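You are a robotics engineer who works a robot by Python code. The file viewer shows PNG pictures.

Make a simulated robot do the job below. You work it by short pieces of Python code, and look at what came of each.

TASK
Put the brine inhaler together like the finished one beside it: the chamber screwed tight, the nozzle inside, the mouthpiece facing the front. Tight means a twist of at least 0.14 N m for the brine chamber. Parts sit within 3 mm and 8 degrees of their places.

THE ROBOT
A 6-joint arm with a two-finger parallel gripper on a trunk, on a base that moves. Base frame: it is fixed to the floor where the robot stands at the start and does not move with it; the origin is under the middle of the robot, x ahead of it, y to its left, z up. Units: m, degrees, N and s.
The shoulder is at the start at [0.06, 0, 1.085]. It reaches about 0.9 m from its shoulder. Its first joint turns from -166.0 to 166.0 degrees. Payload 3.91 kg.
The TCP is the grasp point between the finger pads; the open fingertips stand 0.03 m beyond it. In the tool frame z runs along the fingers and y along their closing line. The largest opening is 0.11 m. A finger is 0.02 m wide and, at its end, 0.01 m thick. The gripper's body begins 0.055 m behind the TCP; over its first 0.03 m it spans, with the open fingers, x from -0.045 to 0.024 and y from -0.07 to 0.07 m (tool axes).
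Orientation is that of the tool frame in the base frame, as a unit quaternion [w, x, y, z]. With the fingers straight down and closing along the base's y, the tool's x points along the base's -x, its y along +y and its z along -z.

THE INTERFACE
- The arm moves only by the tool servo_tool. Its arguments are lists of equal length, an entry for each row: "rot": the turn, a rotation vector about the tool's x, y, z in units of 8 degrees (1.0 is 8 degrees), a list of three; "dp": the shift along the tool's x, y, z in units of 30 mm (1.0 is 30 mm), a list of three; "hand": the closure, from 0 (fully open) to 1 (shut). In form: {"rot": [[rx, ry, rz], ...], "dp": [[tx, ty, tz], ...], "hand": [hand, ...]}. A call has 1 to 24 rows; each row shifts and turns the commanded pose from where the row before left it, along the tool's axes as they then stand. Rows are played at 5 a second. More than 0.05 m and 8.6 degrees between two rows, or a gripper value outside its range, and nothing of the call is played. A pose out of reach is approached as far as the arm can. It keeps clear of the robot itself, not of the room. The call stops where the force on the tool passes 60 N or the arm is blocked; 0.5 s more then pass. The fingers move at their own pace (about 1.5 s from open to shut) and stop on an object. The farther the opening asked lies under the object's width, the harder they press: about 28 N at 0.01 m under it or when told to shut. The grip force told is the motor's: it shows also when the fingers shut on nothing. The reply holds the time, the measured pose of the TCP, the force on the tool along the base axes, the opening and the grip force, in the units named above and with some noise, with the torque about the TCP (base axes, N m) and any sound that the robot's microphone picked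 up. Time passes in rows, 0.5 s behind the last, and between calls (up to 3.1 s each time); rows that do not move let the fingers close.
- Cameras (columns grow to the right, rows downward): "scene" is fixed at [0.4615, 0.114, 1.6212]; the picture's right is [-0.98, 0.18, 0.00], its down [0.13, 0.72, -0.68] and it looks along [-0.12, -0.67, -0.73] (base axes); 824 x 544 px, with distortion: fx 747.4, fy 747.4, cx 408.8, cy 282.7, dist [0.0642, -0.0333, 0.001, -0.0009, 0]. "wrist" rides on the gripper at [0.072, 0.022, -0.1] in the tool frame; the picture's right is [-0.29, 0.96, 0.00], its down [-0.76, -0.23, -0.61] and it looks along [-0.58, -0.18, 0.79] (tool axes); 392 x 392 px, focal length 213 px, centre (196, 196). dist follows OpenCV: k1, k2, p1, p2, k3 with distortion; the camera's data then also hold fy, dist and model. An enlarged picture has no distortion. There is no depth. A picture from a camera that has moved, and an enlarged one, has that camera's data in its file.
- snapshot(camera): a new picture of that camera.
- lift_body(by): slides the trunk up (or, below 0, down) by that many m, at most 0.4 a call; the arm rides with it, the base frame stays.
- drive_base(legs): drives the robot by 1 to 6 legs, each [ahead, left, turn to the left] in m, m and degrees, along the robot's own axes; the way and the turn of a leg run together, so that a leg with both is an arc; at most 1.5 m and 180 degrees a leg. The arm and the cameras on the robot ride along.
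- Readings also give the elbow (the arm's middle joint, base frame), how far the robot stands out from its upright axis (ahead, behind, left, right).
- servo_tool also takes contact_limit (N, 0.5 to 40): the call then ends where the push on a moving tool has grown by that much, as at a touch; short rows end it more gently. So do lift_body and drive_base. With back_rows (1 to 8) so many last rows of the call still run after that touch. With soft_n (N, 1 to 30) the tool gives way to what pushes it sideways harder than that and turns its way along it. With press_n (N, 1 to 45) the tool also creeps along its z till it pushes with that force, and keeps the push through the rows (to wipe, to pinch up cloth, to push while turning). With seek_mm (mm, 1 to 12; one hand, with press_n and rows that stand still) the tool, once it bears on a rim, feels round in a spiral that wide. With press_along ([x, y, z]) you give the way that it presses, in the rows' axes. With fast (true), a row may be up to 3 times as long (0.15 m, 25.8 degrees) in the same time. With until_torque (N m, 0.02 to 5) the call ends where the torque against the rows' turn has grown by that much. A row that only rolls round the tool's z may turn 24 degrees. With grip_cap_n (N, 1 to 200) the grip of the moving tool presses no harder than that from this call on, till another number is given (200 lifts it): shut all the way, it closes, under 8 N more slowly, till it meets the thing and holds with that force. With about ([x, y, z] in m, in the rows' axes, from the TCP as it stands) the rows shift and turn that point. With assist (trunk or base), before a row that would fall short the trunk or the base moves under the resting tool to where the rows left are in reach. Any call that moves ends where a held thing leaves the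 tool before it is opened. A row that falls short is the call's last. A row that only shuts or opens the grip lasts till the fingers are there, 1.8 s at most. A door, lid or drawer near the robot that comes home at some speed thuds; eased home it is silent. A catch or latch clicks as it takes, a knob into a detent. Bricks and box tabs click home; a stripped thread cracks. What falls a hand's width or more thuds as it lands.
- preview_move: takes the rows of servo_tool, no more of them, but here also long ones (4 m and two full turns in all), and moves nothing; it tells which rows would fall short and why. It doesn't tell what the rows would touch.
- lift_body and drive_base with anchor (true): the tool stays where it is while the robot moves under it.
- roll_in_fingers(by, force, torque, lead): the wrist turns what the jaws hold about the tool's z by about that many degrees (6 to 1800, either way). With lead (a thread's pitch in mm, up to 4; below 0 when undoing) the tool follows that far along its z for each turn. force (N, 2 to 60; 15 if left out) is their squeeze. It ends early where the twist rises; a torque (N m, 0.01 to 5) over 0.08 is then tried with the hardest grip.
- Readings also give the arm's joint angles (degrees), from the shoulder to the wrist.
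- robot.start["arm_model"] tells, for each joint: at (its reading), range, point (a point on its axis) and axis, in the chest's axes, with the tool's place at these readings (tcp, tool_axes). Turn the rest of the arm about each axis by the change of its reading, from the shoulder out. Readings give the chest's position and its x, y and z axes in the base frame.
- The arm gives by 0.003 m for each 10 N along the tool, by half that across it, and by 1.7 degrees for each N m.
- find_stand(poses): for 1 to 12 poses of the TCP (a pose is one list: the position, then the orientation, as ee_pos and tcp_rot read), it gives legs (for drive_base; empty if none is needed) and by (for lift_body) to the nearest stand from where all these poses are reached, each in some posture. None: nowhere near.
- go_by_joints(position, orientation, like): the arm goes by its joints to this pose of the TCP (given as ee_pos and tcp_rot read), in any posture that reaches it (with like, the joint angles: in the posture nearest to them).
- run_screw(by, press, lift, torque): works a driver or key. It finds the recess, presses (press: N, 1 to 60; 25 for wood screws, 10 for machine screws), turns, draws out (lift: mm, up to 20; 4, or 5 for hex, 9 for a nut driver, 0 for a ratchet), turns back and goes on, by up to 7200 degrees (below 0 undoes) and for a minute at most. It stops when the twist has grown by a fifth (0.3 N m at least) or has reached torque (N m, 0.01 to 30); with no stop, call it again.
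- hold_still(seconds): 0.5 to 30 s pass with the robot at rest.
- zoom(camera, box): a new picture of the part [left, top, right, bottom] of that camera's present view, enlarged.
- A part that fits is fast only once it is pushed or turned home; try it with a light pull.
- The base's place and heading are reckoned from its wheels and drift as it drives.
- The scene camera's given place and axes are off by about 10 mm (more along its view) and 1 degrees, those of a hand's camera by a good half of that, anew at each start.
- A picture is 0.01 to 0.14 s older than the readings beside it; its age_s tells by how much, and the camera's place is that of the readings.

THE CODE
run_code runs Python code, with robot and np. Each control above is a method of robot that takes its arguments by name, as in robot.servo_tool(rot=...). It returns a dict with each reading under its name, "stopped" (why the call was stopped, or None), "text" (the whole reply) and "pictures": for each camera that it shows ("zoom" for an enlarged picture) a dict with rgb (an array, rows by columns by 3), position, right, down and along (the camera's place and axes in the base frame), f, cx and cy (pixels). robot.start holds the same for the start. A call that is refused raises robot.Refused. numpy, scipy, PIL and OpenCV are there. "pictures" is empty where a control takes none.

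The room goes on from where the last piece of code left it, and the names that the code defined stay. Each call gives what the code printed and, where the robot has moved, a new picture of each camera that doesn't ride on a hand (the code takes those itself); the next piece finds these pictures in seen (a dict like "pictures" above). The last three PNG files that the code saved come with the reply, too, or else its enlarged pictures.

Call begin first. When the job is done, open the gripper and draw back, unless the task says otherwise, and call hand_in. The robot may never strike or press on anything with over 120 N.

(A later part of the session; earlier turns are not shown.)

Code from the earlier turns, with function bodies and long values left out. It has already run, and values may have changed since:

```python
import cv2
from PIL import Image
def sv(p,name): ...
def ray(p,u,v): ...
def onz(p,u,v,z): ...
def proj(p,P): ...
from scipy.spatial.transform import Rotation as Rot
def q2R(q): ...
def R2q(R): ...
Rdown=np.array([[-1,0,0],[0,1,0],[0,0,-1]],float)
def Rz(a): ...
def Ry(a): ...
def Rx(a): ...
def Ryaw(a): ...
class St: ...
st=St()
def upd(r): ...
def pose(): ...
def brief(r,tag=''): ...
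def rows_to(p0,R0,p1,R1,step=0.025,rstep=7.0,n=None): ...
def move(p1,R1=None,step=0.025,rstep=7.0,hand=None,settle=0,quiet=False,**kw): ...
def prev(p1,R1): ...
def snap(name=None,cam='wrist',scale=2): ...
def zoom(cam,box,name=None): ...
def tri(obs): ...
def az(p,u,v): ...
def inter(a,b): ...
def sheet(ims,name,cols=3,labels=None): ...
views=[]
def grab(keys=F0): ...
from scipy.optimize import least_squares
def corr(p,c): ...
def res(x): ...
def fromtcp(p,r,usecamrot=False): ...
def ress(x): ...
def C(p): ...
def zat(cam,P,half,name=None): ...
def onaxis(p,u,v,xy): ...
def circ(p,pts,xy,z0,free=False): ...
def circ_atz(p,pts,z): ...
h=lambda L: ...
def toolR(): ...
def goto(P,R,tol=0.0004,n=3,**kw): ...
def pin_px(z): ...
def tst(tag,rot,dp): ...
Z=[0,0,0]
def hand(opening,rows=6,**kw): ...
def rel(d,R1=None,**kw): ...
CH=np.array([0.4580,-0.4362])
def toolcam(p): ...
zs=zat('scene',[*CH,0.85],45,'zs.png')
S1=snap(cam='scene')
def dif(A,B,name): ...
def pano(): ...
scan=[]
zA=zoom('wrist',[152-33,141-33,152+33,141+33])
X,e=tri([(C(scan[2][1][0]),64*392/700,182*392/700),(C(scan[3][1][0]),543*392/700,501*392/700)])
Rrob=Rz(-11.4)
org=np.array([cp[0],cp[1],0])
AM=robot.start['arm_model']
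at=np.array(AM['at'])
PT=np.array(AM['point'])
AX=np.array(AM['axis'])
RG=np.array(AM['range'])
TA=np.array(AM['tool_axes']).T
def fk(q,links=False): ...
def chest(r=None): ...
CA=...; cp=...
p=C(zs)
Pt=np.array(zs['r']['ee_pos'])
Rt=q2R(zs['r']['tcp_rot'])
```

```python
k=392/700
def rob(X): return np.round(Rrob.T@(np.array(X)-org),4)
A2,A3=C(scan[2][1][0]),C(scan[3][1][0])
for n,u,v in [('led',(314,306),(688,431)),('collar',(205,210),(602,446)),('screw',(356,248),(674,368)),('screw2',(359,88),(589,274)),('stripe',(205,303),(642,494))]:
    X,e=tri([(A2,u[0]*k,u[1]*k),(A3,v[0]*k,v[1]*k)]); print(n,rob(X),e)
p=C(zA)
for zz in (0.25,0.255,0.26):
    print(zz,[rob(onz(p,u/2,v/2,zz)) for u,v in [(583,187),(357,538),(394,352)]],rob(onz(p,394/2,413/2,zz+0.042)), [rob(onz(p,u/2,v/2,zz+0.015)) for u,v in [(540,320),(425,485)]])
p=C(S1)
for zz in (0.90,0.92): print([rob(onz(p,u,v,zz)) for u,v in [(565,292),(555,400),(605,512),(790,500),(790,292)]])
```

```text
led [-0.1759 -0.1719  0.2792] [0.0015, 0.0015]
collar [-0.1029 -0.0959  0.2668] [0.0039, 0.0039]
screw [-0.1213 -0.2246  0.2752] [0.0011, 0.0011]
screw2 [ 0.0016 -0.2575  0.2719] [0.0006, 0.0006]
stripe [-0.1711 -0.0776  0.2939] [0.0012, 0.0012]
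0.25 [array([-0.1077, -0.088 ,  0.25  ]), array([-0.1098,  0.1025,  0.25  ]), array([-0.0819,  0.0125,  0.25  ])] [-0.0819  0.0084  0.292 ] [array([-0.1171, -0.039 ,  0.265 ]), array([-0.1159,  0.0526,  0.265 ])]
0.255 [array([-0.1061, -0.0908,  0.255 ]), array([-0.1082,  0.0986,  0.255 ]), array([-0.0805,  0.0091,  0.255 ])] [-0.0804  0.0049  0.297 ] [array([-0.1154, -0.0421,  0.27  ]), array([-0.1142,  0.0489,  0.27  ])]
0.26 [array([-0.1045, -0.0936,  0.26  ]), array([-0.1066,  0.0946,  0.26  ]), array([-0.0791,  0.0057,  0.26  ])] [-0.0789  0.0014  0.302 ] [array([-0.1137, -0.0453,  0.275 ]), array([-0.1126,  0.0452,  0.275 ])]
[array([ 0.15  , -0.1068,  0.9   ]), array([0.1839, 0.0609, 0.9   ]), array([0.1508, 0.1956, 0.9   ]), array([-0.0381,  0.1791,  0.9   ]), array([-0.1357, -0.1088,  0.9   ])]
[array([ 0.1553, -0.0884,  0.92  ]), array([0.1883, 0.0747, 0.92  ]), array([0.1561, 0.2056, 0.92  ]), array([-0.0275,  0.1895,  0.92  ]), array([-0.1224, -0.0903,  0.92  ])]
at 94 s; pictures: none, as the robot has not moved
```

```python
idx=[0,1,3,4,5,6]
def ik(P,R,q0):
    def f(x):
        q=np.zeros(7);q[idx]=x;p,r=fk(q)
        return np.r_[(p-P)*1000,np.degrees(Rot.from_matrix(r.T@R).as_rotvec())*3]
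    s=least_squares(f,np.clip(np.array(q0,float)[idx],RG[idx,0]+.01,RG[idx,1]-.01),bounds=(RG[idx,0],RG[idx,1]),max_nfev=60)
    q=np.zeros(7);q[idx]=s.x; return q,np.linalg.norm(s.fun)
def Rapp(al,be,up=True):
    # approach from azimuth al (deg, toward the robot's right), pitched down by be; robot axes
    z=np.array([-np.cos(np.radians(al))*np.cos(np.radians(be)),np.sin(np.radians(al))*np.cos(np.radians(be)),-np.sin(np.radians(be))])
    x=np.array([0,0,1.])-z*z[2]; x/=np.linalg.norm(x)
    if not up: x=-x
    return np.c_[x,np.cross(z,x),z]
def boxd(p,lo,hi): return np.linalg.norm(np.maximum(np.maximum(lo-p,p-hi),0))
def clear(q,zt):
    P,R,pts=fk(q,True); el,wr=pts[3],pts[5]; sh=pts[1]
    lo=np.array([-0.25,-0.15,-0.27]);hi=np.array([0.185,0.15,-0.165])
    c1=min(boxd(el+(wr-el)*t,lo,hi) for t in np.linspace(0,1,15))-0.05
    c2=min(boxd(sh+(el-sh)*t,lo,hi) for t in np.linspace(0,1,15))-0.055
    c3=min(boxd(wr+(P-wr)*t,lo,hi) for t in np.linspace(0,1,8))-0.05
    c4=boxd(P+R@[0.075,0.022,-0.1],lo,hi)-0.025
    return np.round([c1,c2,c3,c4],3)
CHr=np.array([-0.078,0.0,0.297])
for al in (0,10,20,30,40,50):
  for be in (10,20,30,40):
    R=Rapp(al,be); P=CHr-R[:,2]*0.015; best=None
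    for zt in np.arange(0.62,0.92,0.02):
        W=P-R[:,2]*0.205; j1=-np.degrees(np.arctan2(W[1],W[0]-0.06))
        for q0 in ([j1,115,0,95,30,60,0],):
            q,e=ik(P-[0,0,zt],R,q0)
            if e<0.5:
                c_=clear(q,zt)
                if best is None or c_.min()>best[0].min(): best=(c_,round(zt,2),np.round(q))
    print(al,be,best)
```

```text
0 10 (array([-0.019,  0.054,  0.025, -0.006]), np.float64(0.68), array([  0., 116.,   0., 110.,  -0.,  34.,   0.]))
0 20 (array([-0.022,  0.048,  0.028,  0.018]), np.float64(0.72), array([  0., 118.,   0., 110.,  -1.,  23.,   0.]))
0 30 (array([-0.045,  0.052, -0.007,  0.006]), np.float64(0.72), array([  0., 117.,   0., 117.,  -3.,   7.,   2.]))
0 40 (array([-0.05 ,  0.075, -0.05 , -0.025]), np.float64(0.62), array([  1., 109.,   0., 140.,   2., -19.,  -2.]))
10 10 (array([-0.016,  0.042,  0.045,  0.014]), np.float64(0.7), array([ 27., 117.,   0., 106., -27.,  39.,  18.]))
10 20 (array([-0.031,  0.042,  0.028,  0.018]), np.float64(0.72), array([ 29., 117.,   0., 109., -40.,  28.,  29.]))
10 30 (array([-0.043,  0.036,  0.013,  0.026]), np.float64(0.74), array([ 34., 117.,   0., 113., -71.,  22.,  57.]))
10 40 (array([-0.05 ,  0.071, -0.05 , -0.025]), np.float64(0.62), array([  47.,  106.,    0.,  140., -126.,   35.,  105.]))
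20 10 (array([-0.036,  0.02 ,  0.065,  0.034]), np.float64(0.72), array([ 49., 118.,   0., 101., -40.,  47.,  25.]))
20 20 (array([-0.046,  0.024,  0.048,  0.038]), np.float64(0.74), array([ 52., 117.,   0., 105., -54.,  38.,  35.]))
20 30 (array([-0.044,  0.028,  0.033,  0.046]), np.float64(0.76), array([ 58., 117.,   0., 108., -77.,  33.,  53.]))
20 40 (array([-0.049,  0.033,  0.021,  0.056]), np.float64(0.78), array([  71.,  118.,    0.,  111., -106.,   38.,   72.]))
30 10 (array([-0.011,  0.039,  0.065,  0.034]), np.float64(0.72), array([ 66., 116.,   0., 100., -46.,  52.,  26.]))
30 20 (array([-0.01 ,  0.036,  0.068,  0.058]), np.float64(0.76), array([ 68., 117.,   0., 100., -57.,  44.,  33.]))
30 30 (array([-0.017,  0.04 ,  0.053,  0.066]), np.float64(0.78), array([ 74., 117.,   0., 104., -76.,  39.,  46.]))
30 40 (array([-0.023,  0.041,  0.042,  0.077]), np.float64(0.8), array([  85.,  117.,    0.,  106., -101.,   40.,   62.]))
40 10 (array([0.019, 0.043, 0.085, 0.054]), np.float64(0.74), array([ 79., 116.,   0.,  95., -47.,  57.,  22.]))
40 20 (array([0.019, 0.04 , 0.088, 0.078]), np.float64(0.78), array([ 81., 117.,   0.,  95., -56.,  48.,  28.]))
40 30 (array([0.008, 0.043, 0.073, 0.086]), np.float64(0.8), array([ 86., 116.,   0.,  99., -72.,  41.,  39.]))
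40 40 (array([-0.003,  0.043,  0.062,  0.097]), np.float64(0.82), array([ 95., 116.,   0., 102., -94.,  39.,  53.]))
50 10 (array([0.043, 0.043, 0.106, 0.074]), np.float64(0.76), array([ 90., 116.,   0.,  89., -46.,  61.,  18.]))
50 20 (array([0.041, 0.039, 0.108, 0.098]), np.float64(0.8), array([ 92., 117.,   0.,  89., -53.,  52.,  22.]))
50 30 (array([0.028, 0.042, 0.093, 0.106]), np.float64(0.82), array([ 96., 117.,   0.,  93., -66.,  43.,  31.]))
50 40 (array([0.013, 0.041, 0.082, 0.117]), np.float64(0.84), array([103., 116.,   0.,  96., -86.,  38.,  45.]))
at 94 s; pictures: none, as the robot has not moved
```

```python
def W_(Pr,Rr=None):
    cp,CA=chest(); Rb=Rz(np.degrees(np.arctan2(CA[0,1],CA[0,0])))
    P=np.array([cp[0],cp[1],0])+Rb@np.array(Pr)
    return P if Rr is None else (P,Rb@Rr)
def gj(q):
    cp,CA=chest(); P,R=fk(q); P=cp+CA.T@P; R=CA.T@R
    r=upd(robot.go_by_joints(position=P.tolist(),orientation=[float(x) for x in R2q(R)],like=[float(x) for x in q])); brief(r,'gj'); print(r['joint angles'],r['chest position']); return r
for q in ([90,70,0,70,-10,50,10],[90,100,0,60,-20,75,10]):
    P,R=fk(q); print(np.round(P+[0,0,1.085],3),np.round(R,2))
gj([90,70,0,70,-10,50,10])
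gj([90,100,0,50,-20,85,10])
w=snap('w.png')
```

```text
[ 0.033 -0.491  0.761] [[ 0.06  0.99 -0.13]
 [ 0.99 -0.04  0.16]
 [ 0.16 -0.14 -0.98]]
[-0.008 -0.293  0.612] [[ 0.08  0.94 -0.33]
 [ 0.61  0.22  0.76]
 [ 0.79 -0.26 -0.55]]
gj pos [-0.0398, -0.8491, 0.7603] z [-0.097  0.189 -0.977] yaw -105.0 F [-0.1, 0.3, 0.7] T [0.0, 0.0, -0.01] open 0.1101 gf 0.0 stop None
[89.8, 69.8, 0.0, 70.4, -10.0, 49.8, 10.1] [0.024, -0.3633, 1.085]
gj pos [-0.0536, -0.7019, 0.6341] z [-0.176  0.822 -0.541] yaw -113.7 F [-0.6, -0.2, -0.5] T [0.01, 0.01, -0.02] open 0.1101 gf 0.1 stop None
[90.0, 100.0, 0.0, 49.9, -19.8, 85.3, 9.9] [0.024, -0.3633, 1.0851]
at 100 s; pictures: scene, w.png
```

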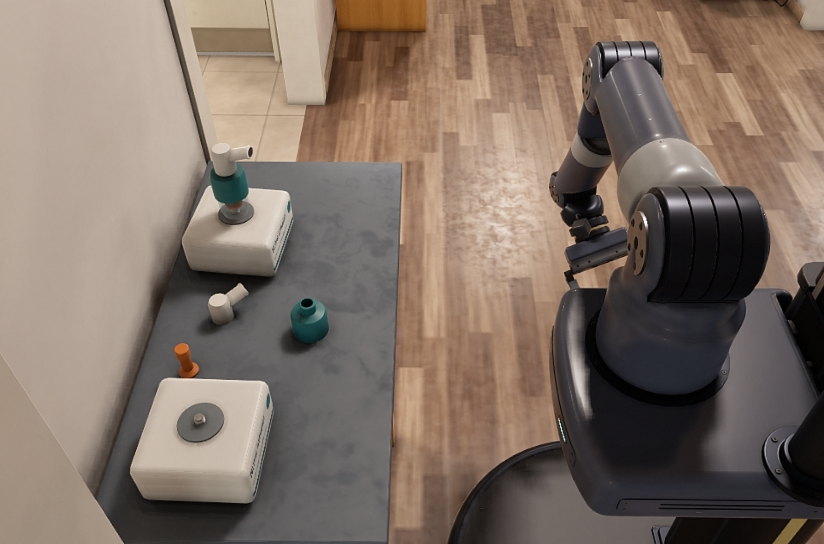

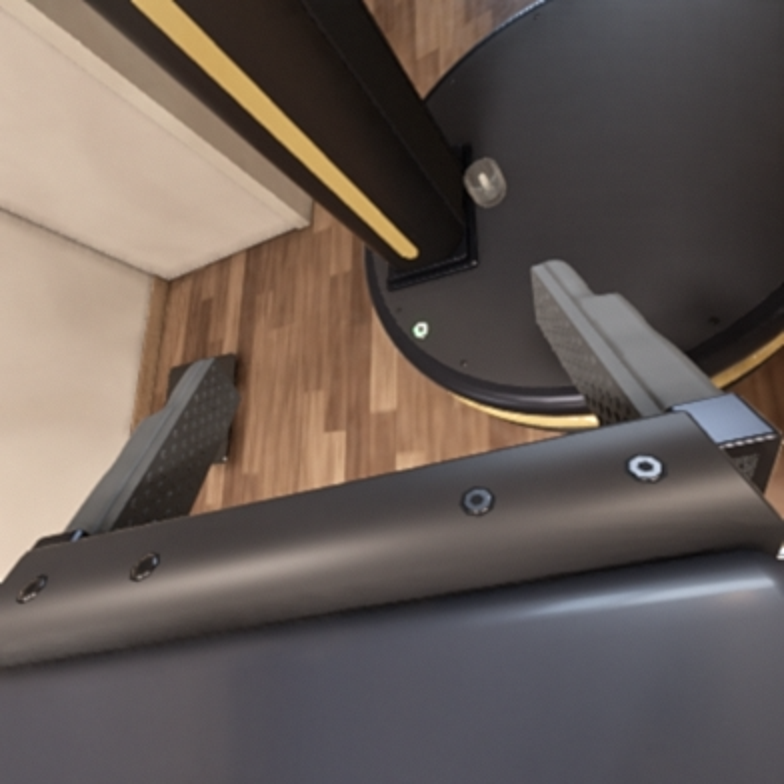

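```python
r=upd(robot.lift_body(by=-0.24)); brief(r); print(r['chest position'])
hand(0.058,grip_cap_n=200)
R=Rapp(60,25); P=CHr-R[:,2]*0.2
Pw,Rw=W_(P,R); print(prev(Pw,Rw))
for al,be in ((50,25),(40,25),(30,25),(20,25),(40,15),(30,15),(60,25)):
    R=Rapp(al,be); P=CHr-R[:,2]*0.015
    print(al,be,prev(*W_(P,R)))
```

```text
pos [-0.0535, -0.7011, 0.3971] z [-0.181  0.822 -0.541] yaw -113.8 F [-0.4, -0.4, 0.6] T [0.03, -0.01, -0.03] open 0.1101 gf 0.0 stop None
[0.0239, -0.363, 0.8467]
hand pos [-0.053, -0.702, 0.3935] z [-0.18   0.822 -0.541] yaw -114.0 F [0.0, -0.4, 0.0] T [0.0, -0.01, 0.01] open 0.058 gf 0.1 stop None
every row is in reach
50 25 would fall short: row 10, 11, 12 (row 10: the arm would meet the robot's body; short by 0.022 m and 2.0 degrees; no clear posture reaches the last pose from here; it does with the base 0.0 m ahead and 0.1 to the left; with assist the robot looks for a place from which the rows are in reach)
40 25 would fall short: row 10, 11, 12 (row 10: the arm would meet the robot's body; short by 0.016 m and 2.0 degrees; no clear posture reaches the last pose from here; it does with the base 0.0 m ahead and 0.1 to the left; with assist the robot looks for a place from which the rows are in reach)
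30 25 would fall short: row 10, 11, 12 (row 10: the arm would meet the robot's body; short by 0.006 m and 1.0 degrees; no clear posture reaches the last pose from here; it does with the base 0.0 m ahead and 0.1 to the left; with assist the robot looks for a place from which the rows are in reach)
20 25 would fall short: row 10, 11, 12 (row 10: joint 2 at its end (1 is at the shoulder); short by 0.008 m and 1.0 degrees; no clear posture reaches the last pose from here; it does with the base 0.141 m ahead and 0.141 to the left; with assist the robot looks for a place from which the rows are in reach)
40 15 would fall short: row 10, 11, 12 (row 10: the arm would meet the robot's body; short by 0.015 m and 2.0 degrees; no clear posture reaches the last pose from here; it does with the base 0.0 m ahead and 0.1 to the left and the trunk moved by -0.15; with assist the robot looks for a place from which the rows are in reach)
30 15 would fall short: row 10, 11, 12 (row 10: joint 2 at its end (1 is at the shoulder); short by 0.021 m and 3.0 degrees; no clear posture reaches the last pose from here; it does with the base 0.0 m ahead and 0.1 to the left and the trunk moved by -0.15; with assist the robot looks for a place from which the rows are in reach)
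60 25 would fall short: row 10, 11, 12 (row 10: the arm would meet the robot's body; short by 0.028 m and 2.0 degrees; no clear posture reaches the last pose from here; it does with the base 0.0 m ahead and 0.1 to the left; with assist the robot looks for a place from which the rows are in reach)
at 105 s; pictures: scene
```

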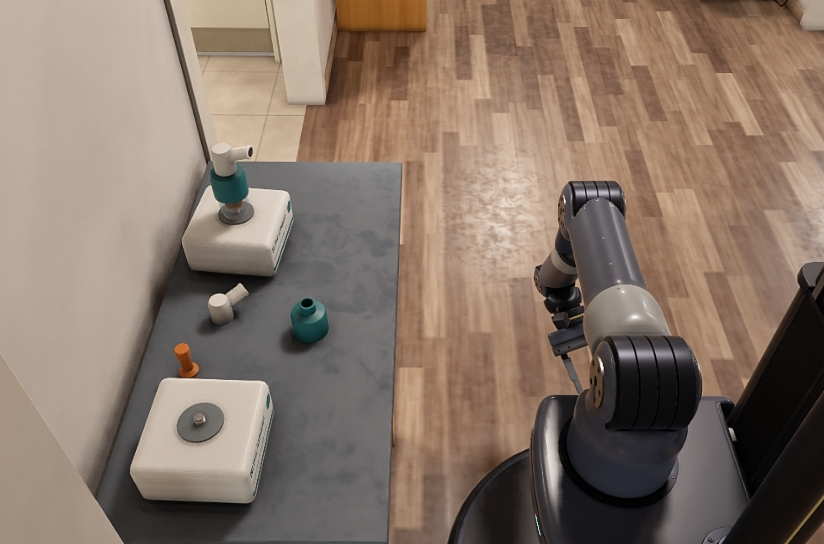

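```python
R=Rapp(55,28); P=CHr-R[:,2]*0.25+[0,0,0.03]
Pw,Rw=W_(P,R); print(prev(Pw,Rw)); move(Pw,Rw,settle=1)
r=upd(robot.lift_body(by=-0.05)); brief(r); print(r['chest position'])
zd1=zat('wrist',W_(CHr-[0,0,0.01]),33)
R=Rapp(45,25); P=CHr-R[:,2]*0.12+[0.01,0,0.01]
Pw,Rw=W_(P,R); t=prev(Pw,Rw); print(t)
if 'every' in t: move(Pw,Rw,step=0.015,settle=2,contact_limit=6)
print(st.r['joint angles'],st.r['chest position'])
w=snap('w.png')
zd2=zat('wrist',W_(CHr-[0,0,0.01]),40)
sheet([cv2.resize(z['rgb'],(784,784),interpolation=cv2.INTER_CUBIC) for z in (zd1,zd2)],'sh.png',2)
```

```text
every row is in reach
move pos [0.0343, -0.5494, 0.4436] z [-0.356  0.808 -0.47 ] yaw -66.2 F [1.1, -1.0, 0.1] T [-0.01, 0.02, 0.0] open 0.058 gf 0.1 stop None
 pos [0.0345, -0.5501, 0.3952] z [-0.356  0.808 -0.47 ] yaw -66.2 F [-0.6, 1.0, -0.8] T [-0.01, 0.04, 0.01] open 0.058 gf 0.1 stop None
[0.0235, -0.3627, 0.7969]
every row is in reach
move pos [0.0173, -0.44, 0.3562] z [-0.502  0.753 -0.425] yaw -56.9 F [0.3, 0.4, 0.0] T [0.01, -0.01, -0.03] open 0.058 gf 0.0 stop None
[69.2, 101.8, 0.0, 97.5, -30.3, 47.6, 10.9] [0.0236, -0.3626, 0.7969]
at 114 s; pictures: scene, w.png, sh.png
```

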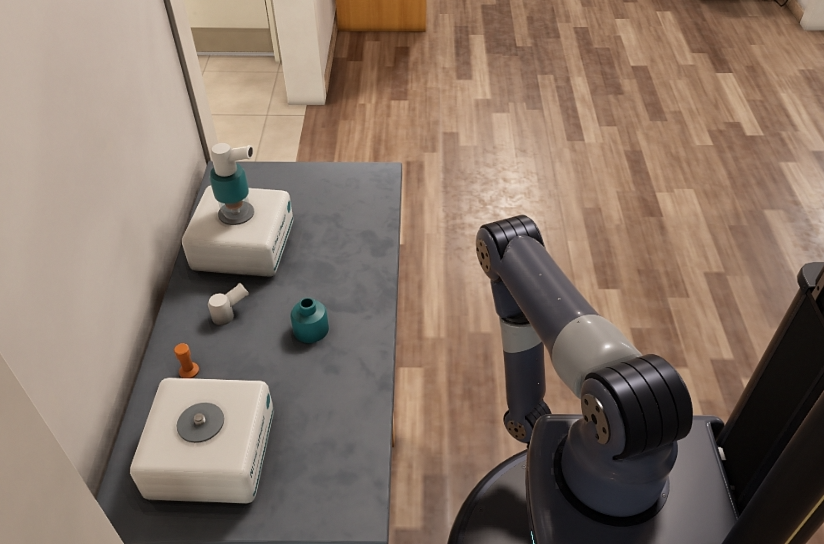

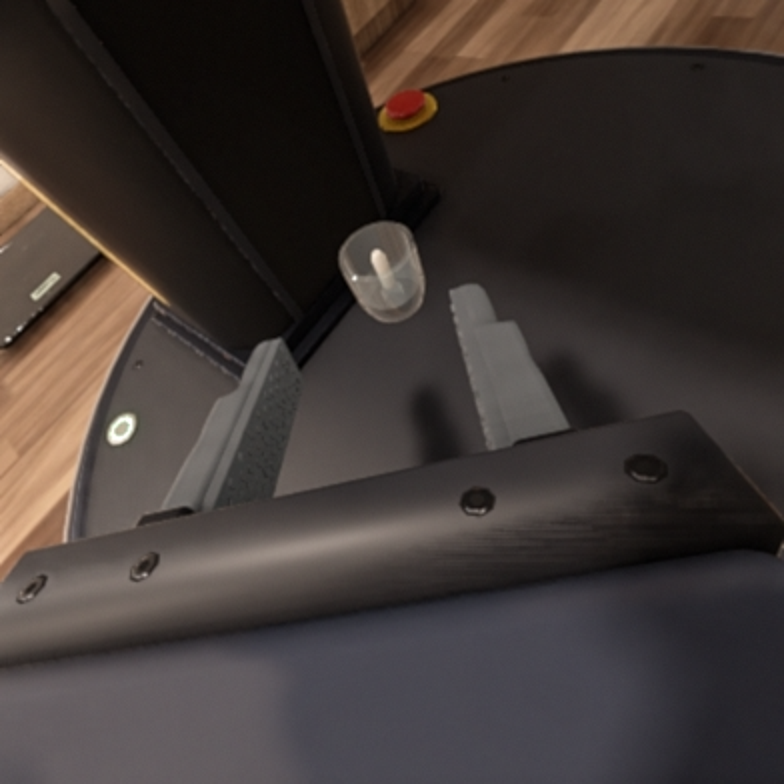

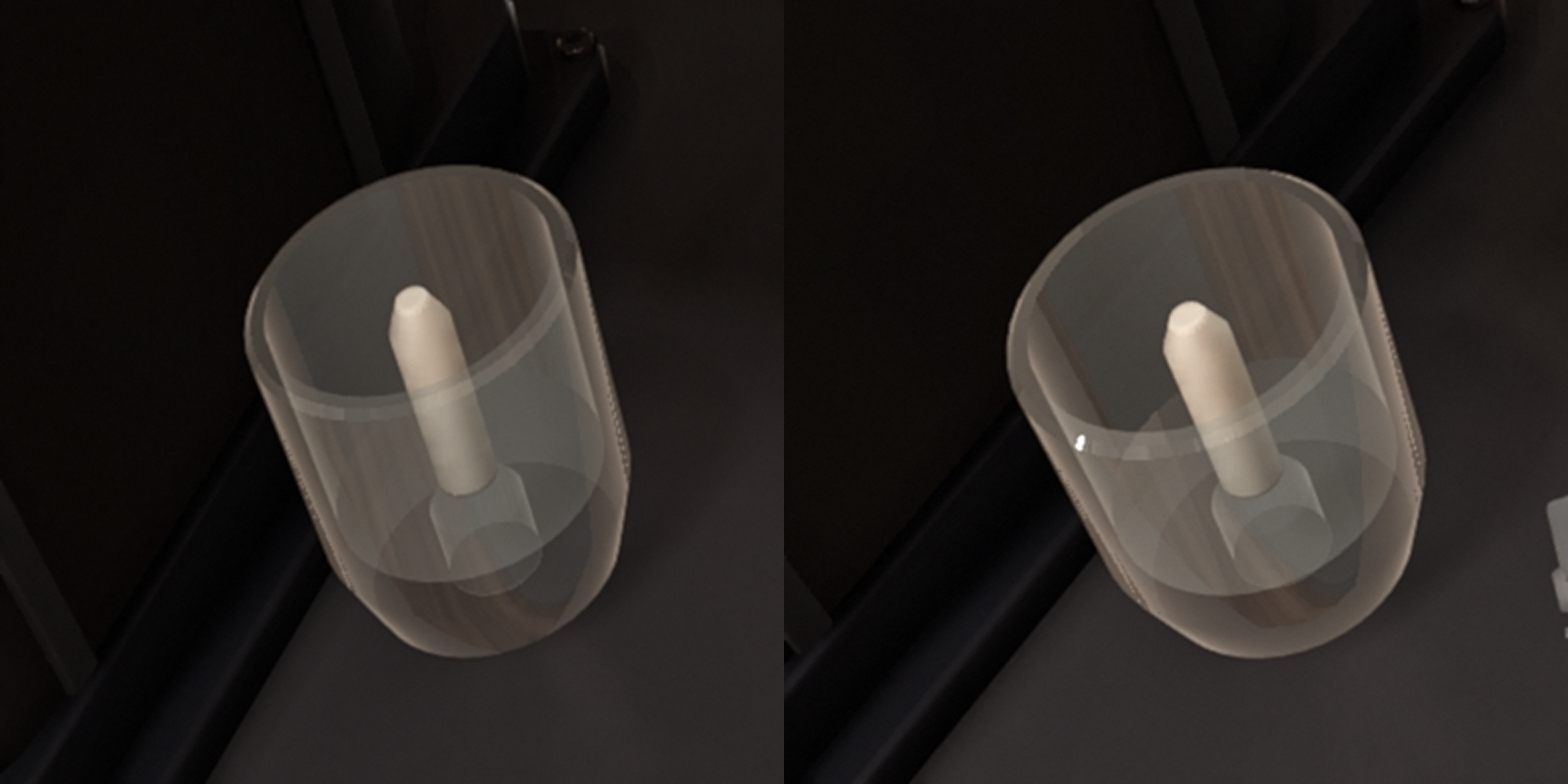

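```python
X,e=tri([(C(zd1),413/2,300/2),(C(zd2),402/2,317/2),(C(zA),394/2,413/2)]); print(X,e,rob(X))
X2,e=tri([(C(zd1),494/2,558/2),(C(zd2),499/2,548/2),(C(zA),394/2,352/2)]); print(X2,e,rob(X2))
rim=h([(223,350),(584,255),(460,168),(350,459),(300,215),(500,395)])
for zz in (0.300,0.305,0.31,0.315): print(zz,circ_atz(C(zd2),rim,zz))
cp,CA=chest(); Rb=Rz(np.degrees(np.arctan2(CA[0,1],CA[0,0]))); tipr=Rb.T@(X-[cp[0],cp[1],0]); print('tip in robot axes',tipr)
import re
def prev2(ways):
    p0,R0=pose(); rot=[];dp=[]
    for (P,R,n) in ways:
        a_,b_=rows_to(p0,R0,P,R,n=n); rot+=a_;dp+=b_;p0,R0=P,R
    return robot.preview_move(rot=rot,dp=dp,hand=[st.hand]*len(rot))['text']
for be in (15,25,35):
  for al in (20,30,40):
    R=Rapp(al,be); G=tipr-[0,0,0.008]
    ways=[(*W_(G-R[:,2]*0.07,R),4),(*W_(G-R[:,2]*0.042,R),1),(*W_(G-R[:,2]*0.012,R),10)]
    t=prev2(ways); print(al,be,t[:150])
```

```text
[-0.05257398 -0.3391896   0.29260549] [0.0015, 0.0015, 0.0011] [-0.0808  0.007   0.2926]
[-0.05162385 -0.3394197   0.25258207] [0.0012, 0.0025, 0.0032] [-0.0799  0.0069  0.2526]
0.3 (array([-0.049 , -0.3452]), np.float64(0.0205), np.float64(0.0009))
0.305 (array([-0.0452, -0.3492]), np.float64(0.0199), np.float64(0.0009))
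0.31 (array([-0.0414, -0.3532]), np.float64(0.0193), np.float64(0.0009))
0.315 (array([-0.0376, -0.3572]), np.float64(0.0186), np.float64(0.0008))
tip in robot axes [-0.07929868  0.00788933  0.29260549]
20 15 would fall short: row 4, 5, 7, 9, 11, 13, 15 (row 4: joint 2 at its end (1 is at the shoulder); short by 0.013 m and 3.0 degrees; no clear posture rea
30 15 would fall short: row 4, 5, 7, 9, 11, 13, 15 (row 4: joint 2 at its end (1 is at the shoulder); short by 0.006 m and 1.0 degrees; no clear posture rea
40 15 would fall short: row 5, 7, 9, 11, 13, 15 (row 5: joint 2 at its end (1 is at the shoulder); short by 0.023 m and 0.0 degrees; no clear posture reache
20 25 would fall short: row 5, 7, 9, 11, 13, 15 (row 5: joint 2 at its end (1 is at the shoulder); short by 0.018 m and 0.0 degrees; no clear posture reache
30 25 would fall short: row 5, 7, 9, 11, 13, 15 (row 5: joint 2 at its end (1 is at the shoulder); short by 0.003 m and 0.0 degrees; no clear posture reache
40 25 would fall short: row 10, 11, 15 (row 10: the arm would meet the robot's body; short by 0.003 m and 0.0 degrees; no clear posture reaches the last pos
20 35 would fall short: row 4, 13, 15 (row 4: the arm would meet the robot's body; short by 0.015 m and 5.0 degrees; no clear posture reaches the last pose 
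30 35 would fall short: row 11 (row 11: the arm would meet the robot's body; short by 0.003 m and 0.0 degrees; no clear posture reaches the last pose from h
40 35 would fall short: row 10, 11, 15 (row 10: the arm would meet the robot's body; short by 0.003 m and 0.0 degrees; no clear posture reaches the last pos
at 114 s; pictures: scene
```

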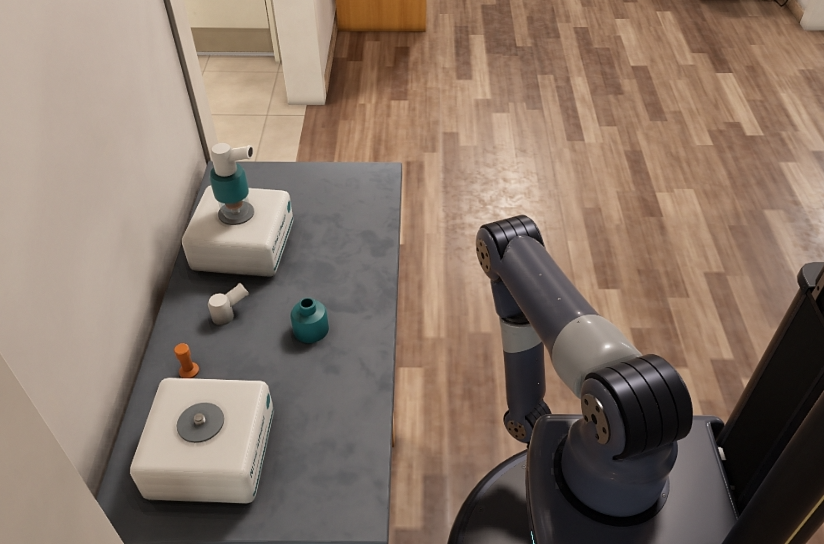

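```python
G=tipr.copy()
R=Rapp(70,35); Pw,Rw=W_(G-R[:,2]*0.14+[0.02,0,0.01],R); t=prev(Pw,Rw); print(t)
if 'every' in t: move(Pw,Rw,step=0.015,settle=2)
r=upd(robot.lift_body(by=-0.022)); brief(r); print(r['chest position'])
zd3=zat('wrist',W_(G-[0,0,0.015]),40)
R=Rapp(30,30); Pw,Rw=W_(G-R[:,2]*0.09,R); t=prev(Pw,Rw); print(t)
if 'every' in t: move(Pw,Rw,step=0.015,settle=2,contact_limit=6)
print(st.r['joint angles'],st.r['chest position'])
w=snap('w.png')
zd4=zat('wrist',W_(G-[0,0,0.015]),40)
sheet([cv2.resize(z['rgb'],(784,784),interpolation=cv2.INTER_CUBIC) for z in (zd3,zd4)],'sh.png',2)
```

```text
every row is in reach
move pos [-0.0166, -0.4567, 0.3821] z [-0.119  0.811 -0.573] yaw -81.1 F [0.1, 0.4, -0.2] T [-0.02, 0.0, 0.02] open 0.058 gf 0.0 stop None
 pos [-0.0173, -0.4567, 0.3613] z [-0.123  0.809 -0.575] yaw -81.0 F [-0.6, 0.6, -0.3] T [0.0, 0.02, -0.04] open 0.058 gf 0.1 stop None
[0.0247, -0.3631, 0.7739]
every row is in reach
move pos [0.0078, -0.3899, 0.3371] z [-0.651  0.574 -0.497] yaw -41.5 F [-0.2, -0.1, 0.2] T [0.0, 0.02, 0.01] open 0.058 gf 0.0 stop None
[55.3, 106.0, 0.0, 107.9, -44.7, 31.6, 27.0] [0.0241, -0.3618, 0.774]
at 120 s; pictures: scene, w.png, sh.png
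```

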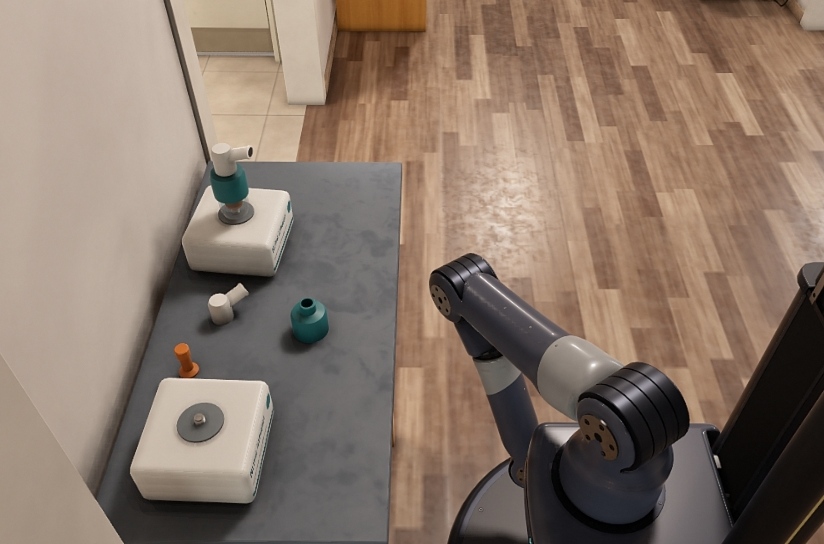

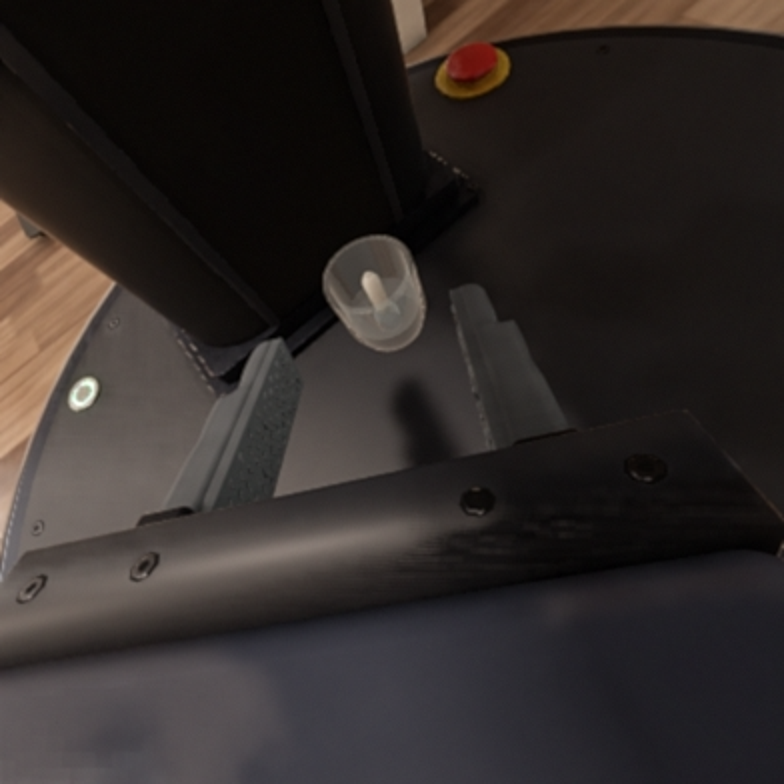

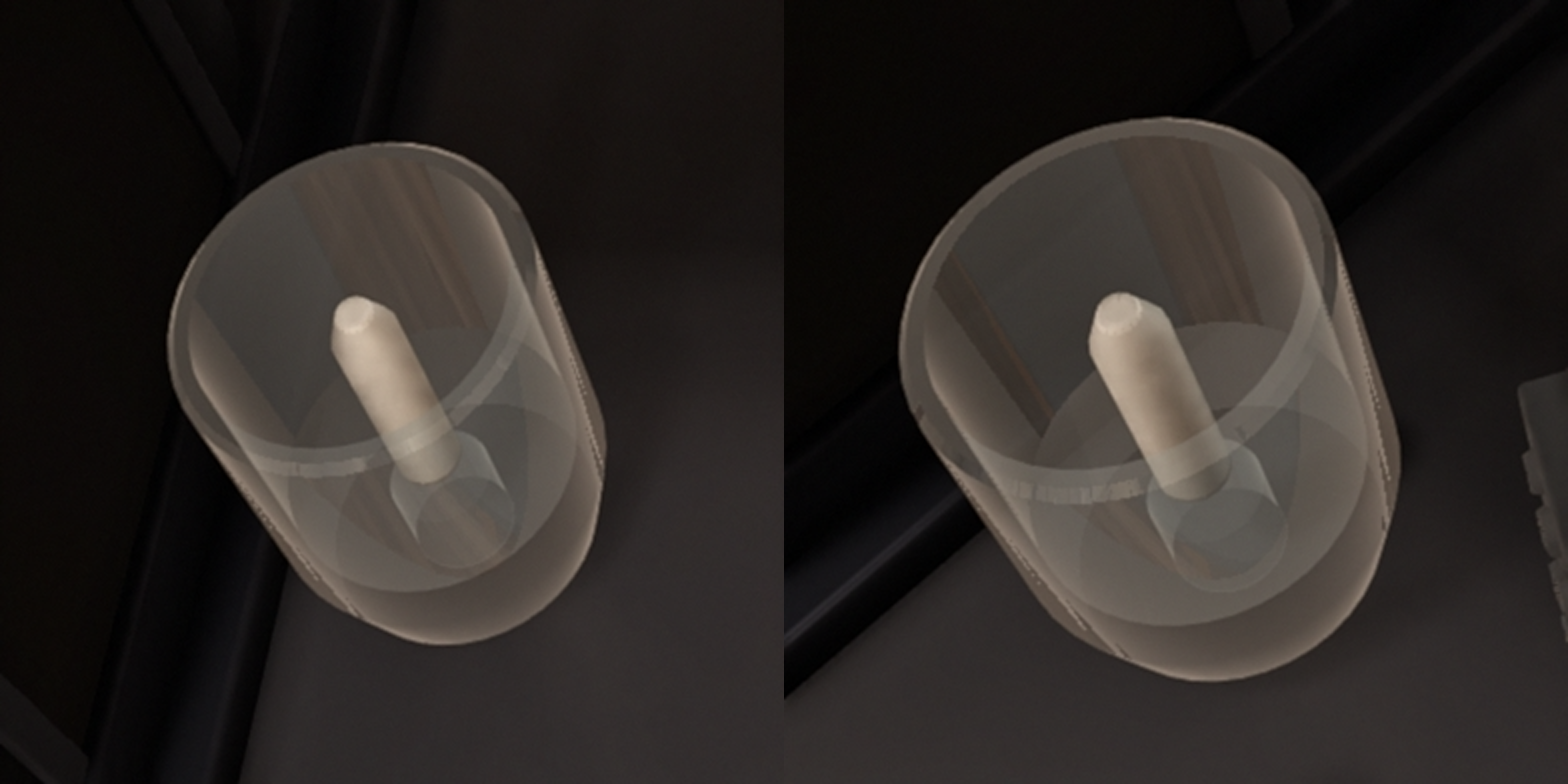

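```python
X,e=tri([(C(zd1),413/2,300/2),(C(zd2),402/2,317/2),(C(zd3),354/2,315/2),(C(zd4),334/2,314/2)]); print(X,e)
X2,e=tri([(C(zd1),494/2,558/2),(C(zd2),499/2,548/2),(C(zd3),465/2,523/2),(C(zd4),446/2,541/2)]); print(X2,e)
rim4=h([(115,345),(555,245),(390,117),(290,503),(200,190),(470,415),(500,160)])
for zz in (0.29,0.295,0.300): print(zz,circ_atz(C(zd4),rim4,zz))
TIP=X.copy()
cp,CA=chest(); Rb=Rz(np.degrees(np.arctan2(CA[0,1],CA[0,0]))); tipr=Rb.T@(X-[cp[0],cp[1],0]); print('tip in robot axes',tipr)
def ok(al,be,s,dz=-0.010):
    R=Rapp(al,be); G=tipr+[0,0,dz]
    t=prev2([(*W_(G-R[:,2]*0.06,R),2),(*W_(G-R[:,2]*s,R),1)])
    if 'every' in t: return 'ok   '
    m=re.search(r'row (\d+): (.*?); short by ([\d.]+) m',t); return m.group(1)+('B' if 'body' in m.group(2) else 'J')+'%02d '%round(float(m.group(3))*1000)
for be in (20,25,30,35,40):
    for al in (20,25,30,35,40):
        print(be,al,[ok(al,be,s) for s in (0.024,0.018,0.012)])
```

```text
[-0.05007564 -0.3423641   0.29537081] [0.0008, 0.0011, 0.0005, 0.0008]
[-0.05018606 -0.34220099  0.25369749] [0.0005, 0.001, 0.0005, 0.0008]
0.29 (array([-0.056 , -0.3385]), np.float64(0.0218), np.float64(0.001))
0.295 (array([-0.0522, -0.3406]), np.float64(0.0211), np.float64(0.001))
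0.3 (array([-0.0483, -0.3426]), np.float64(0.0204), np.float64(0.001))
tip in robot axes [-0.07655405  0.00438833  0.29537081]
20 20 ['3J23 ', '3J28 ', '3J35 ']
20 25 ['3J16 ', '3J22 ', '3J28 ']
20 30 ['3J08 ', '3J14 ', '3J20 ']
20 35 ['ok   ', '3J06 ', '3J12 ']
20 40 ['3B03 ', '3B09 ', '3B15 ']
25 20 ['2B16 ', '2B16 ', '2B16 ']
25 25 ['3J04 ', '3J10 ', '3J16 ']
25 30 ['ok   ', 'ok   ', '3J09 ']
25 35 ['ok   ', '3B05 ', '3B12 ']
25 40 ['3B03 ', '3B09 ', '3B15 ']
30 20 ['1B05 ', '1B05 ', '1B05 ']
30 25 ['ok   ', 'ok   ', '3J08 ']
30 30 ['ok   ', 'ok   ', '3B09 ']
30 35 ['ok   ', '3B07 ', '3B12 ']
30 40 ['3B03 ', '3B11 ', '3B15 ']
35 20 ['1B08 ', '1B08 ', '1B08 ']
35 25 ['2B15 ', '2B15 ', '2B15 ']
35 30 ['ok   ', 'ok   ', '3B09 ']
35 35 ['ok   ', '3B07 ', '3B14 ']
35 40 ['3B05 ', '3B11 ', '3B17 ']
40 20 ['1B10 ', '1B10 ', '1B10 ']
40 25 ['1B06 ', '1B06 ', '1B06 ']
40 30 ['2B13 ', '2B13 ', '2B13 ']
40 35 ['ok   ', '3B08 ', '3B14 ']
40 40 ['3B05 ', '3B11 ', '3B17 ']
at 120 s; pictures: scene
```

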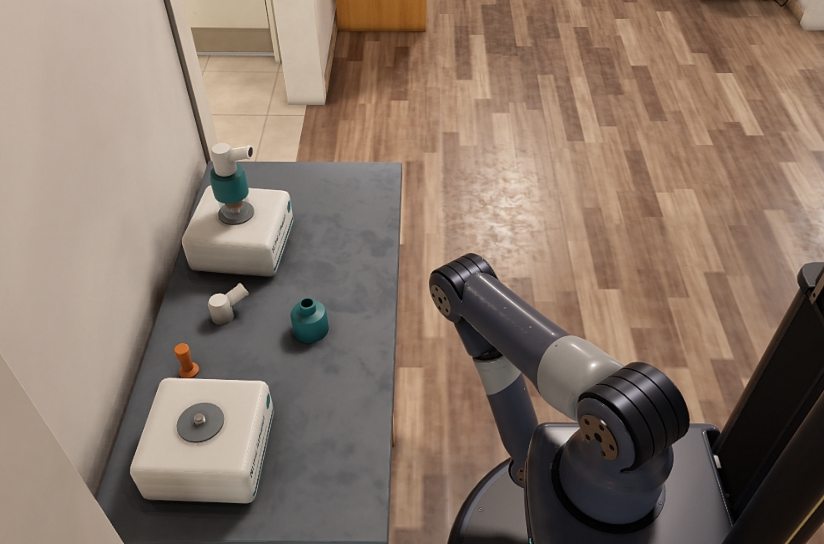

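```python
hand(0.053)
for al,be in ((28,28),(30,28),(28,30),(32,28)):
    for dz in (-0.010,-0.013,-0.016):
        print(al,be,dz,[ok(al,be,s,dz) for s in (0.020,0.018,0.016,0.014,0.012)])
R=Rapp(29,29); G=tipr+[0,0,-0.012]
Pw,Rw=W_(G-R[:,2]*0.062,R); t=prev(Pw,Rw); print(t)
if 'every' in t: move(Pw,Rw,step=0.008,settle=2,contact_limit=4)
def tz(name=None,box=[126,110,266,250]):
    z=zoom('wrist',box); z['r']=st.r
    if name: Image.fromarray(z['rgb']).resize((784,784),Image.BICUBIC).save(name)
    return z
def cyl(P,axis,r,n=48):
    axis=np.array(axis,float); a=np.cross(axis,[0.3,0.9,0.1]);a/=np.linalg.norm(a);b=np.cross(axis,a)
    return [np.array(P)+r*(a*np.cos(t)+b*np.sin(t)) for t in np.linspace(0,2*np.pi,n)]
def draw(p,curves,name,scale=2,col=(255,255,0)):
    im=cv2.resize(p['rgb'],None,fx=scale,fy=scale,interpolation=cv2.INTER_CUBIC).copy()
    for cv_ in curves:
        for P in cv_:
            u,v=proj(p,P)*scale; cv2.circle(im,(int(round(u)),int(round(v))),1,col,-1)
    if name: Image.fromarray(im).save(name)
    return im
zt=tz(box=[110,80,280,250]); draw(C(zt),[cyl(TIP+[0,0,0.001],[0,0,1],0.021),[TIP]],'zt.png')
print(st.r['text'])
```

```text
hand pos [0.0078, -0.39, 0.3369] z [-0.651  0.574 -0.497] yaw -41.5 F [-0.2, -0.2, 0.4] T [-0.03, -0.02, -0.01] open 0.0529 gf 0.2 stop None
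28 28 -0.01 ['ok   ', 'ok   ', 'ok   ', '3J04 ', '3J06 ']
28 28 -0.013 ['ok   ', 'ok   ', '3J04 ', '3J06 ', '3J08 ']
28 28 -0.016 ['ok   ', '3J05 ', '3J07 ', '3J08 ', '3J11 ']
30 28 -0.01 ['ok   ', 'ok   ', 'ok   ', '3B06 ', '3B08 ']
30 28 -0.013 ['ok   ', 'ok   ', 'ok   ', '3B06 ', '3J08 ']
30 28 -0.016 ['ok   ', 'ok   ', '3J03 ', '3J06 ', '3J08 ']
28 30 -0.01 ['ok   ', 'ok   ', 'ok   ', '3B04 ', '3B06 ']
28 30 -0.013 ['ok   ', 'ok   ', 'ok   ', '3B04 ', '3J06 ']
28 30 -0.016 ['ok   ', 'ok   ', '3J03 ', '3J05 ', '3J07 ']
32 28 -0.01 ['ok   ', 'ok   ', '3B04 ', '3B07 ', '3B09 ']
32 28 -0.013 ['ok   ', 'ok   ', '3B04 ', '3B07 ', '3B09 ']
32 28 -0.016 ['ok   ', 'ok   ', '3B04 ', '3B07 ', '3J09 ']
every row is in reach
move pos [-0.0083, -0.3767, 0.3132] z [-0.662  0.571 -0.486] yaw -40.1 F [-0.3, -0.2, 0.3] T [0.02, -0.01, 0.04] open 0.0529 gf 0.1 stop None
time_s: 123.7
ee_pos: [-0.0083, -0.3767, 0.3132]
tcp_rot: [-0.475, 0.298, 0.809, 0.178]
wrist_force: [-0.3, -0.2, 0.3]
mean force: [0.0, 0.16, -0.05]
wrist_torque: [0.02, -0.01, 0.04]
opening: 0.0529
gripper_force: 0.1
joint angles: [58.5, 111.4, 0.0, 104.5, -52.2, 32.7, 31.9]
elbow: [0.2011, -0.6997, 0.6682]
joints allow a turn about the tool's z of: [140.0, -200.0]
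trunk travel left (down, up): [-0.213, 0.377]
robot x, y, heading: [0.0279, -0.3644, -11.5]
stands out: [0.319, 0.296, 0.296, 0.383]
chest position: [0.024, -0.3618, 0.774]
chest axes: [[0.9803, -0.1977, -0.0001], [0.1977, 0.9803, 0.0003], [0.0001, -0.0003, 1.0]]
at 124 s; pictures: scene, zt.png
```

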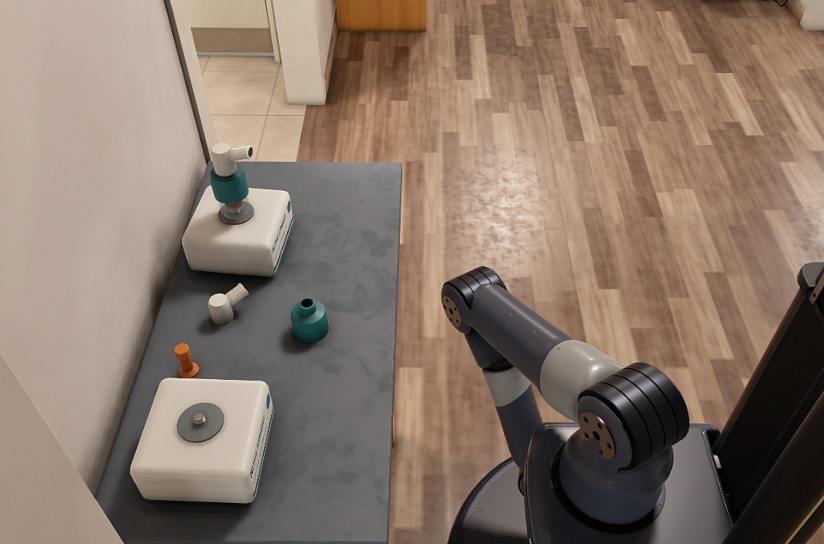

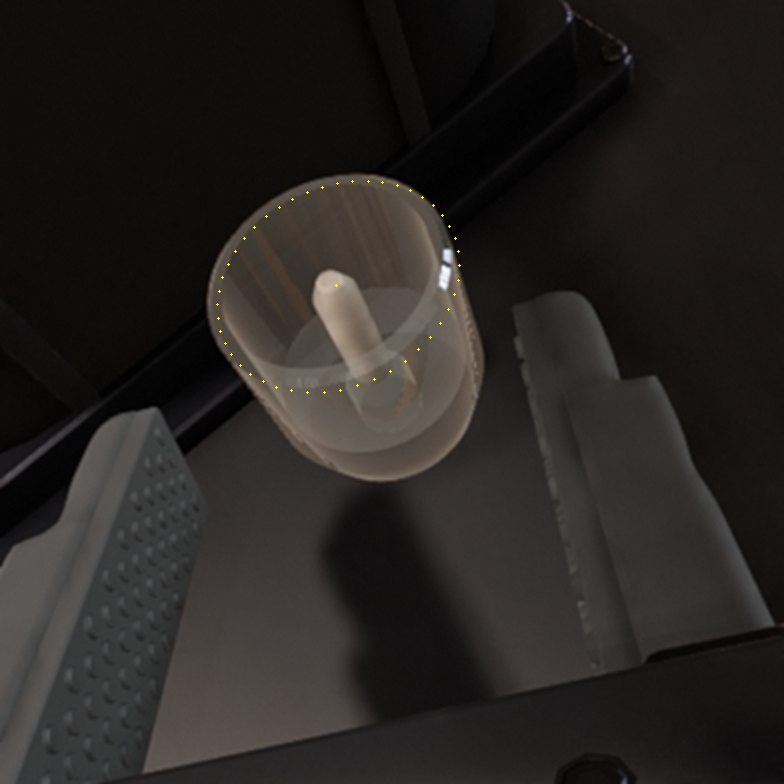

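```python
def intool(z,u,v,Rt,height):
    # point on the ray through (u,v) whose base-frame z offset from the TCP is height; result in the tool frame
    T=toolcam(z); o,d=ray(T,u,v); up=Rt.T@np.array([0,0,1.]); t=(height-o@up)/(d@up); return o+t*d
p0,R0=pose()
tip_t=intool(zt,329/2,282/2,R0,TIP[2]-p0[2]); print(tip_t, R0.T@(TIP-p0))
G_t=tip_t+R0.T@[0,0,-0.012]; print(G_t)
d=G_t-[0,0,0.0165]
def tmove(d,n,settle=2,**kw):
    r=upd(robot.servo_tool(rot=[Z]*(n+settle),dp=[(np.array(d)/n/0.03).tolist()]*n+[Z]*settle,hand=[st.hand]*(n+settle),**kw)); brief(r,'t'); return r
r=tmove([d[0],d[1],0.018],4,contact_limit=3)
za=tz()
r=tmove([0,0,d[2]-0.018],6,contact_limit=3)
print(r['text'])
zt=tz()
sheet([cv2.resize(z['rgb'],(784,784),interpolation=cv2.INTER_CUBIC) for z in (za,zt)],'sh.png',2)
```

```text
[ 0.01042292 -0.00129477  0.05545483] [ 0.01067841 -0.00121152  0.05591549]
[-6.65076279e-05 -1.35358059e-03  6.12830785e-02]
t pos [-0.0209, -0.3678, 0.3049] z [-0.663  0.568 -0.488] yaw -40.3 F [-0.5, -0.2, -0.2] T [-0.02, 0.04, 0.0] open 0.0529 gf 0.0 stop None
t pos [-0.0376, -0.356, 0.2926] z [-0.664  0.567 -0.486] yaw -40.1 F [-0.8, 0.3, 0.1] T [-0.01, -0.03, 0.01] open 0.0529 gf 0.2 stop None
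time_s: 127.0
ee_pos: [-0.0376, -0.356, 0.2926]
tcp_rot: [-0.475, 0.297, 0.809, 0.176]
wrist_force: [-0.8, 0.3, 0.1]
wrist_torque: [-0.01, -0.03, 0.01]
opening: 0.0529
gripper_force: 0.2
joint angles: [69.6, 117.4, 0.0, 102.3, -70.4, 36.9, 43.3]
elbow: [0.1376, -0.7087, 0.6354]
out of reach, approached as far as the arm can: row 6 (row 6: the arm would meet the robot's body; short by 0.003 m and 0.0 degrees)
joints allow a turn about the tool's z of: [0.0, -20.0]
trunk travel left (down, up): [-0.213, 0.377]
robot x, y, heading: [0.0279, -0.3644, -11.5]
stands out: [0.296, 0.296, 0.296, 0.398]
chest position: [0.0238, -0.3618, 0.774]
chest axes: [[0.9803, -0.1977, 0.0001], [0.1977, 0.9803, 0.0003], [-0.0001, -0.0003, 1.0]]
at 127 s; pictures: scene, sh.png
```

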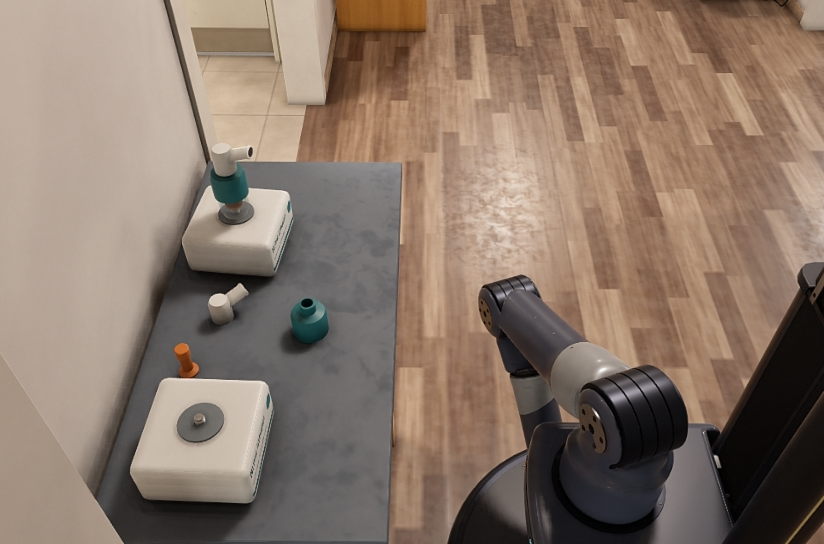

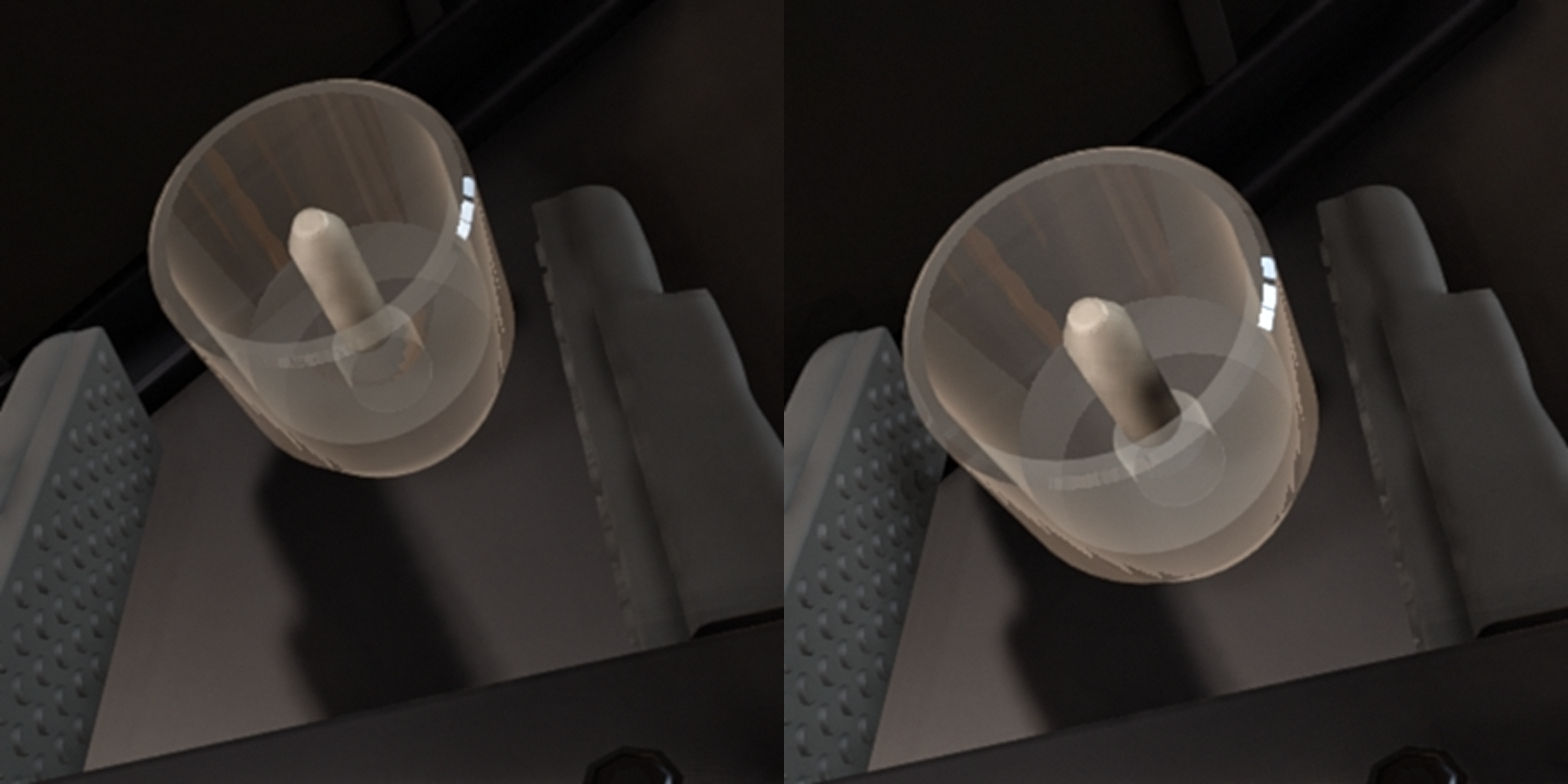

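```python
p0,R0=pose(); print(intool(zt,304/2,314/2,R0,TIP[2]-p0[2]))
hand(0.045,rows=3,grip_cap_n=5)
ims=[]
hand(0.0398,rows=4); ims.append(tz()['rgb'])
for i in range(2):
    r=upd(robot.hold_still(seconds=1.5)); brief(r); ims.append(tz()['rgb'])
sheet(ims,'sh.png',3)
```

```text
[0.01119941 0.00027053 0.01442125]
hand pos [-0.0376, -0.3562, 0.2924] z [-0.668  0.569 -0.481] yaw -40.4 F [-0.3, 0.5, -0.2] T [0.01, 0.02, 0.0] open 0.045 gf 0.2 stop None
hand pos [-0.038, -0.3563, 0.2925] z [-0.664  0.57  -0.484] yaw -40.0 F [0.8, 0.1, 1.4] T [0.0, 0.02, -0.01] open 0.0414 gf 6.1 stop None
 pos [-0.038, -0.3563, 0.2925] z [-0.664  0.57  -0.484] yaw -40.0 F [-0.3, 0.2, 1.7] T [0.02, 0.01, -0.02] open 0.0414 gf 5.5 stop None
 pos [-0.038, -0.3563, 0.2925] z [-0.664  0.57  -0.484] yaw -40.0 F [-0.4, -0.4, 1.2] T [0.01, 0.02, 0.02] open 0.0414 gf 6.3 stop None
at 133 s; pictures: scene, sh.png
```

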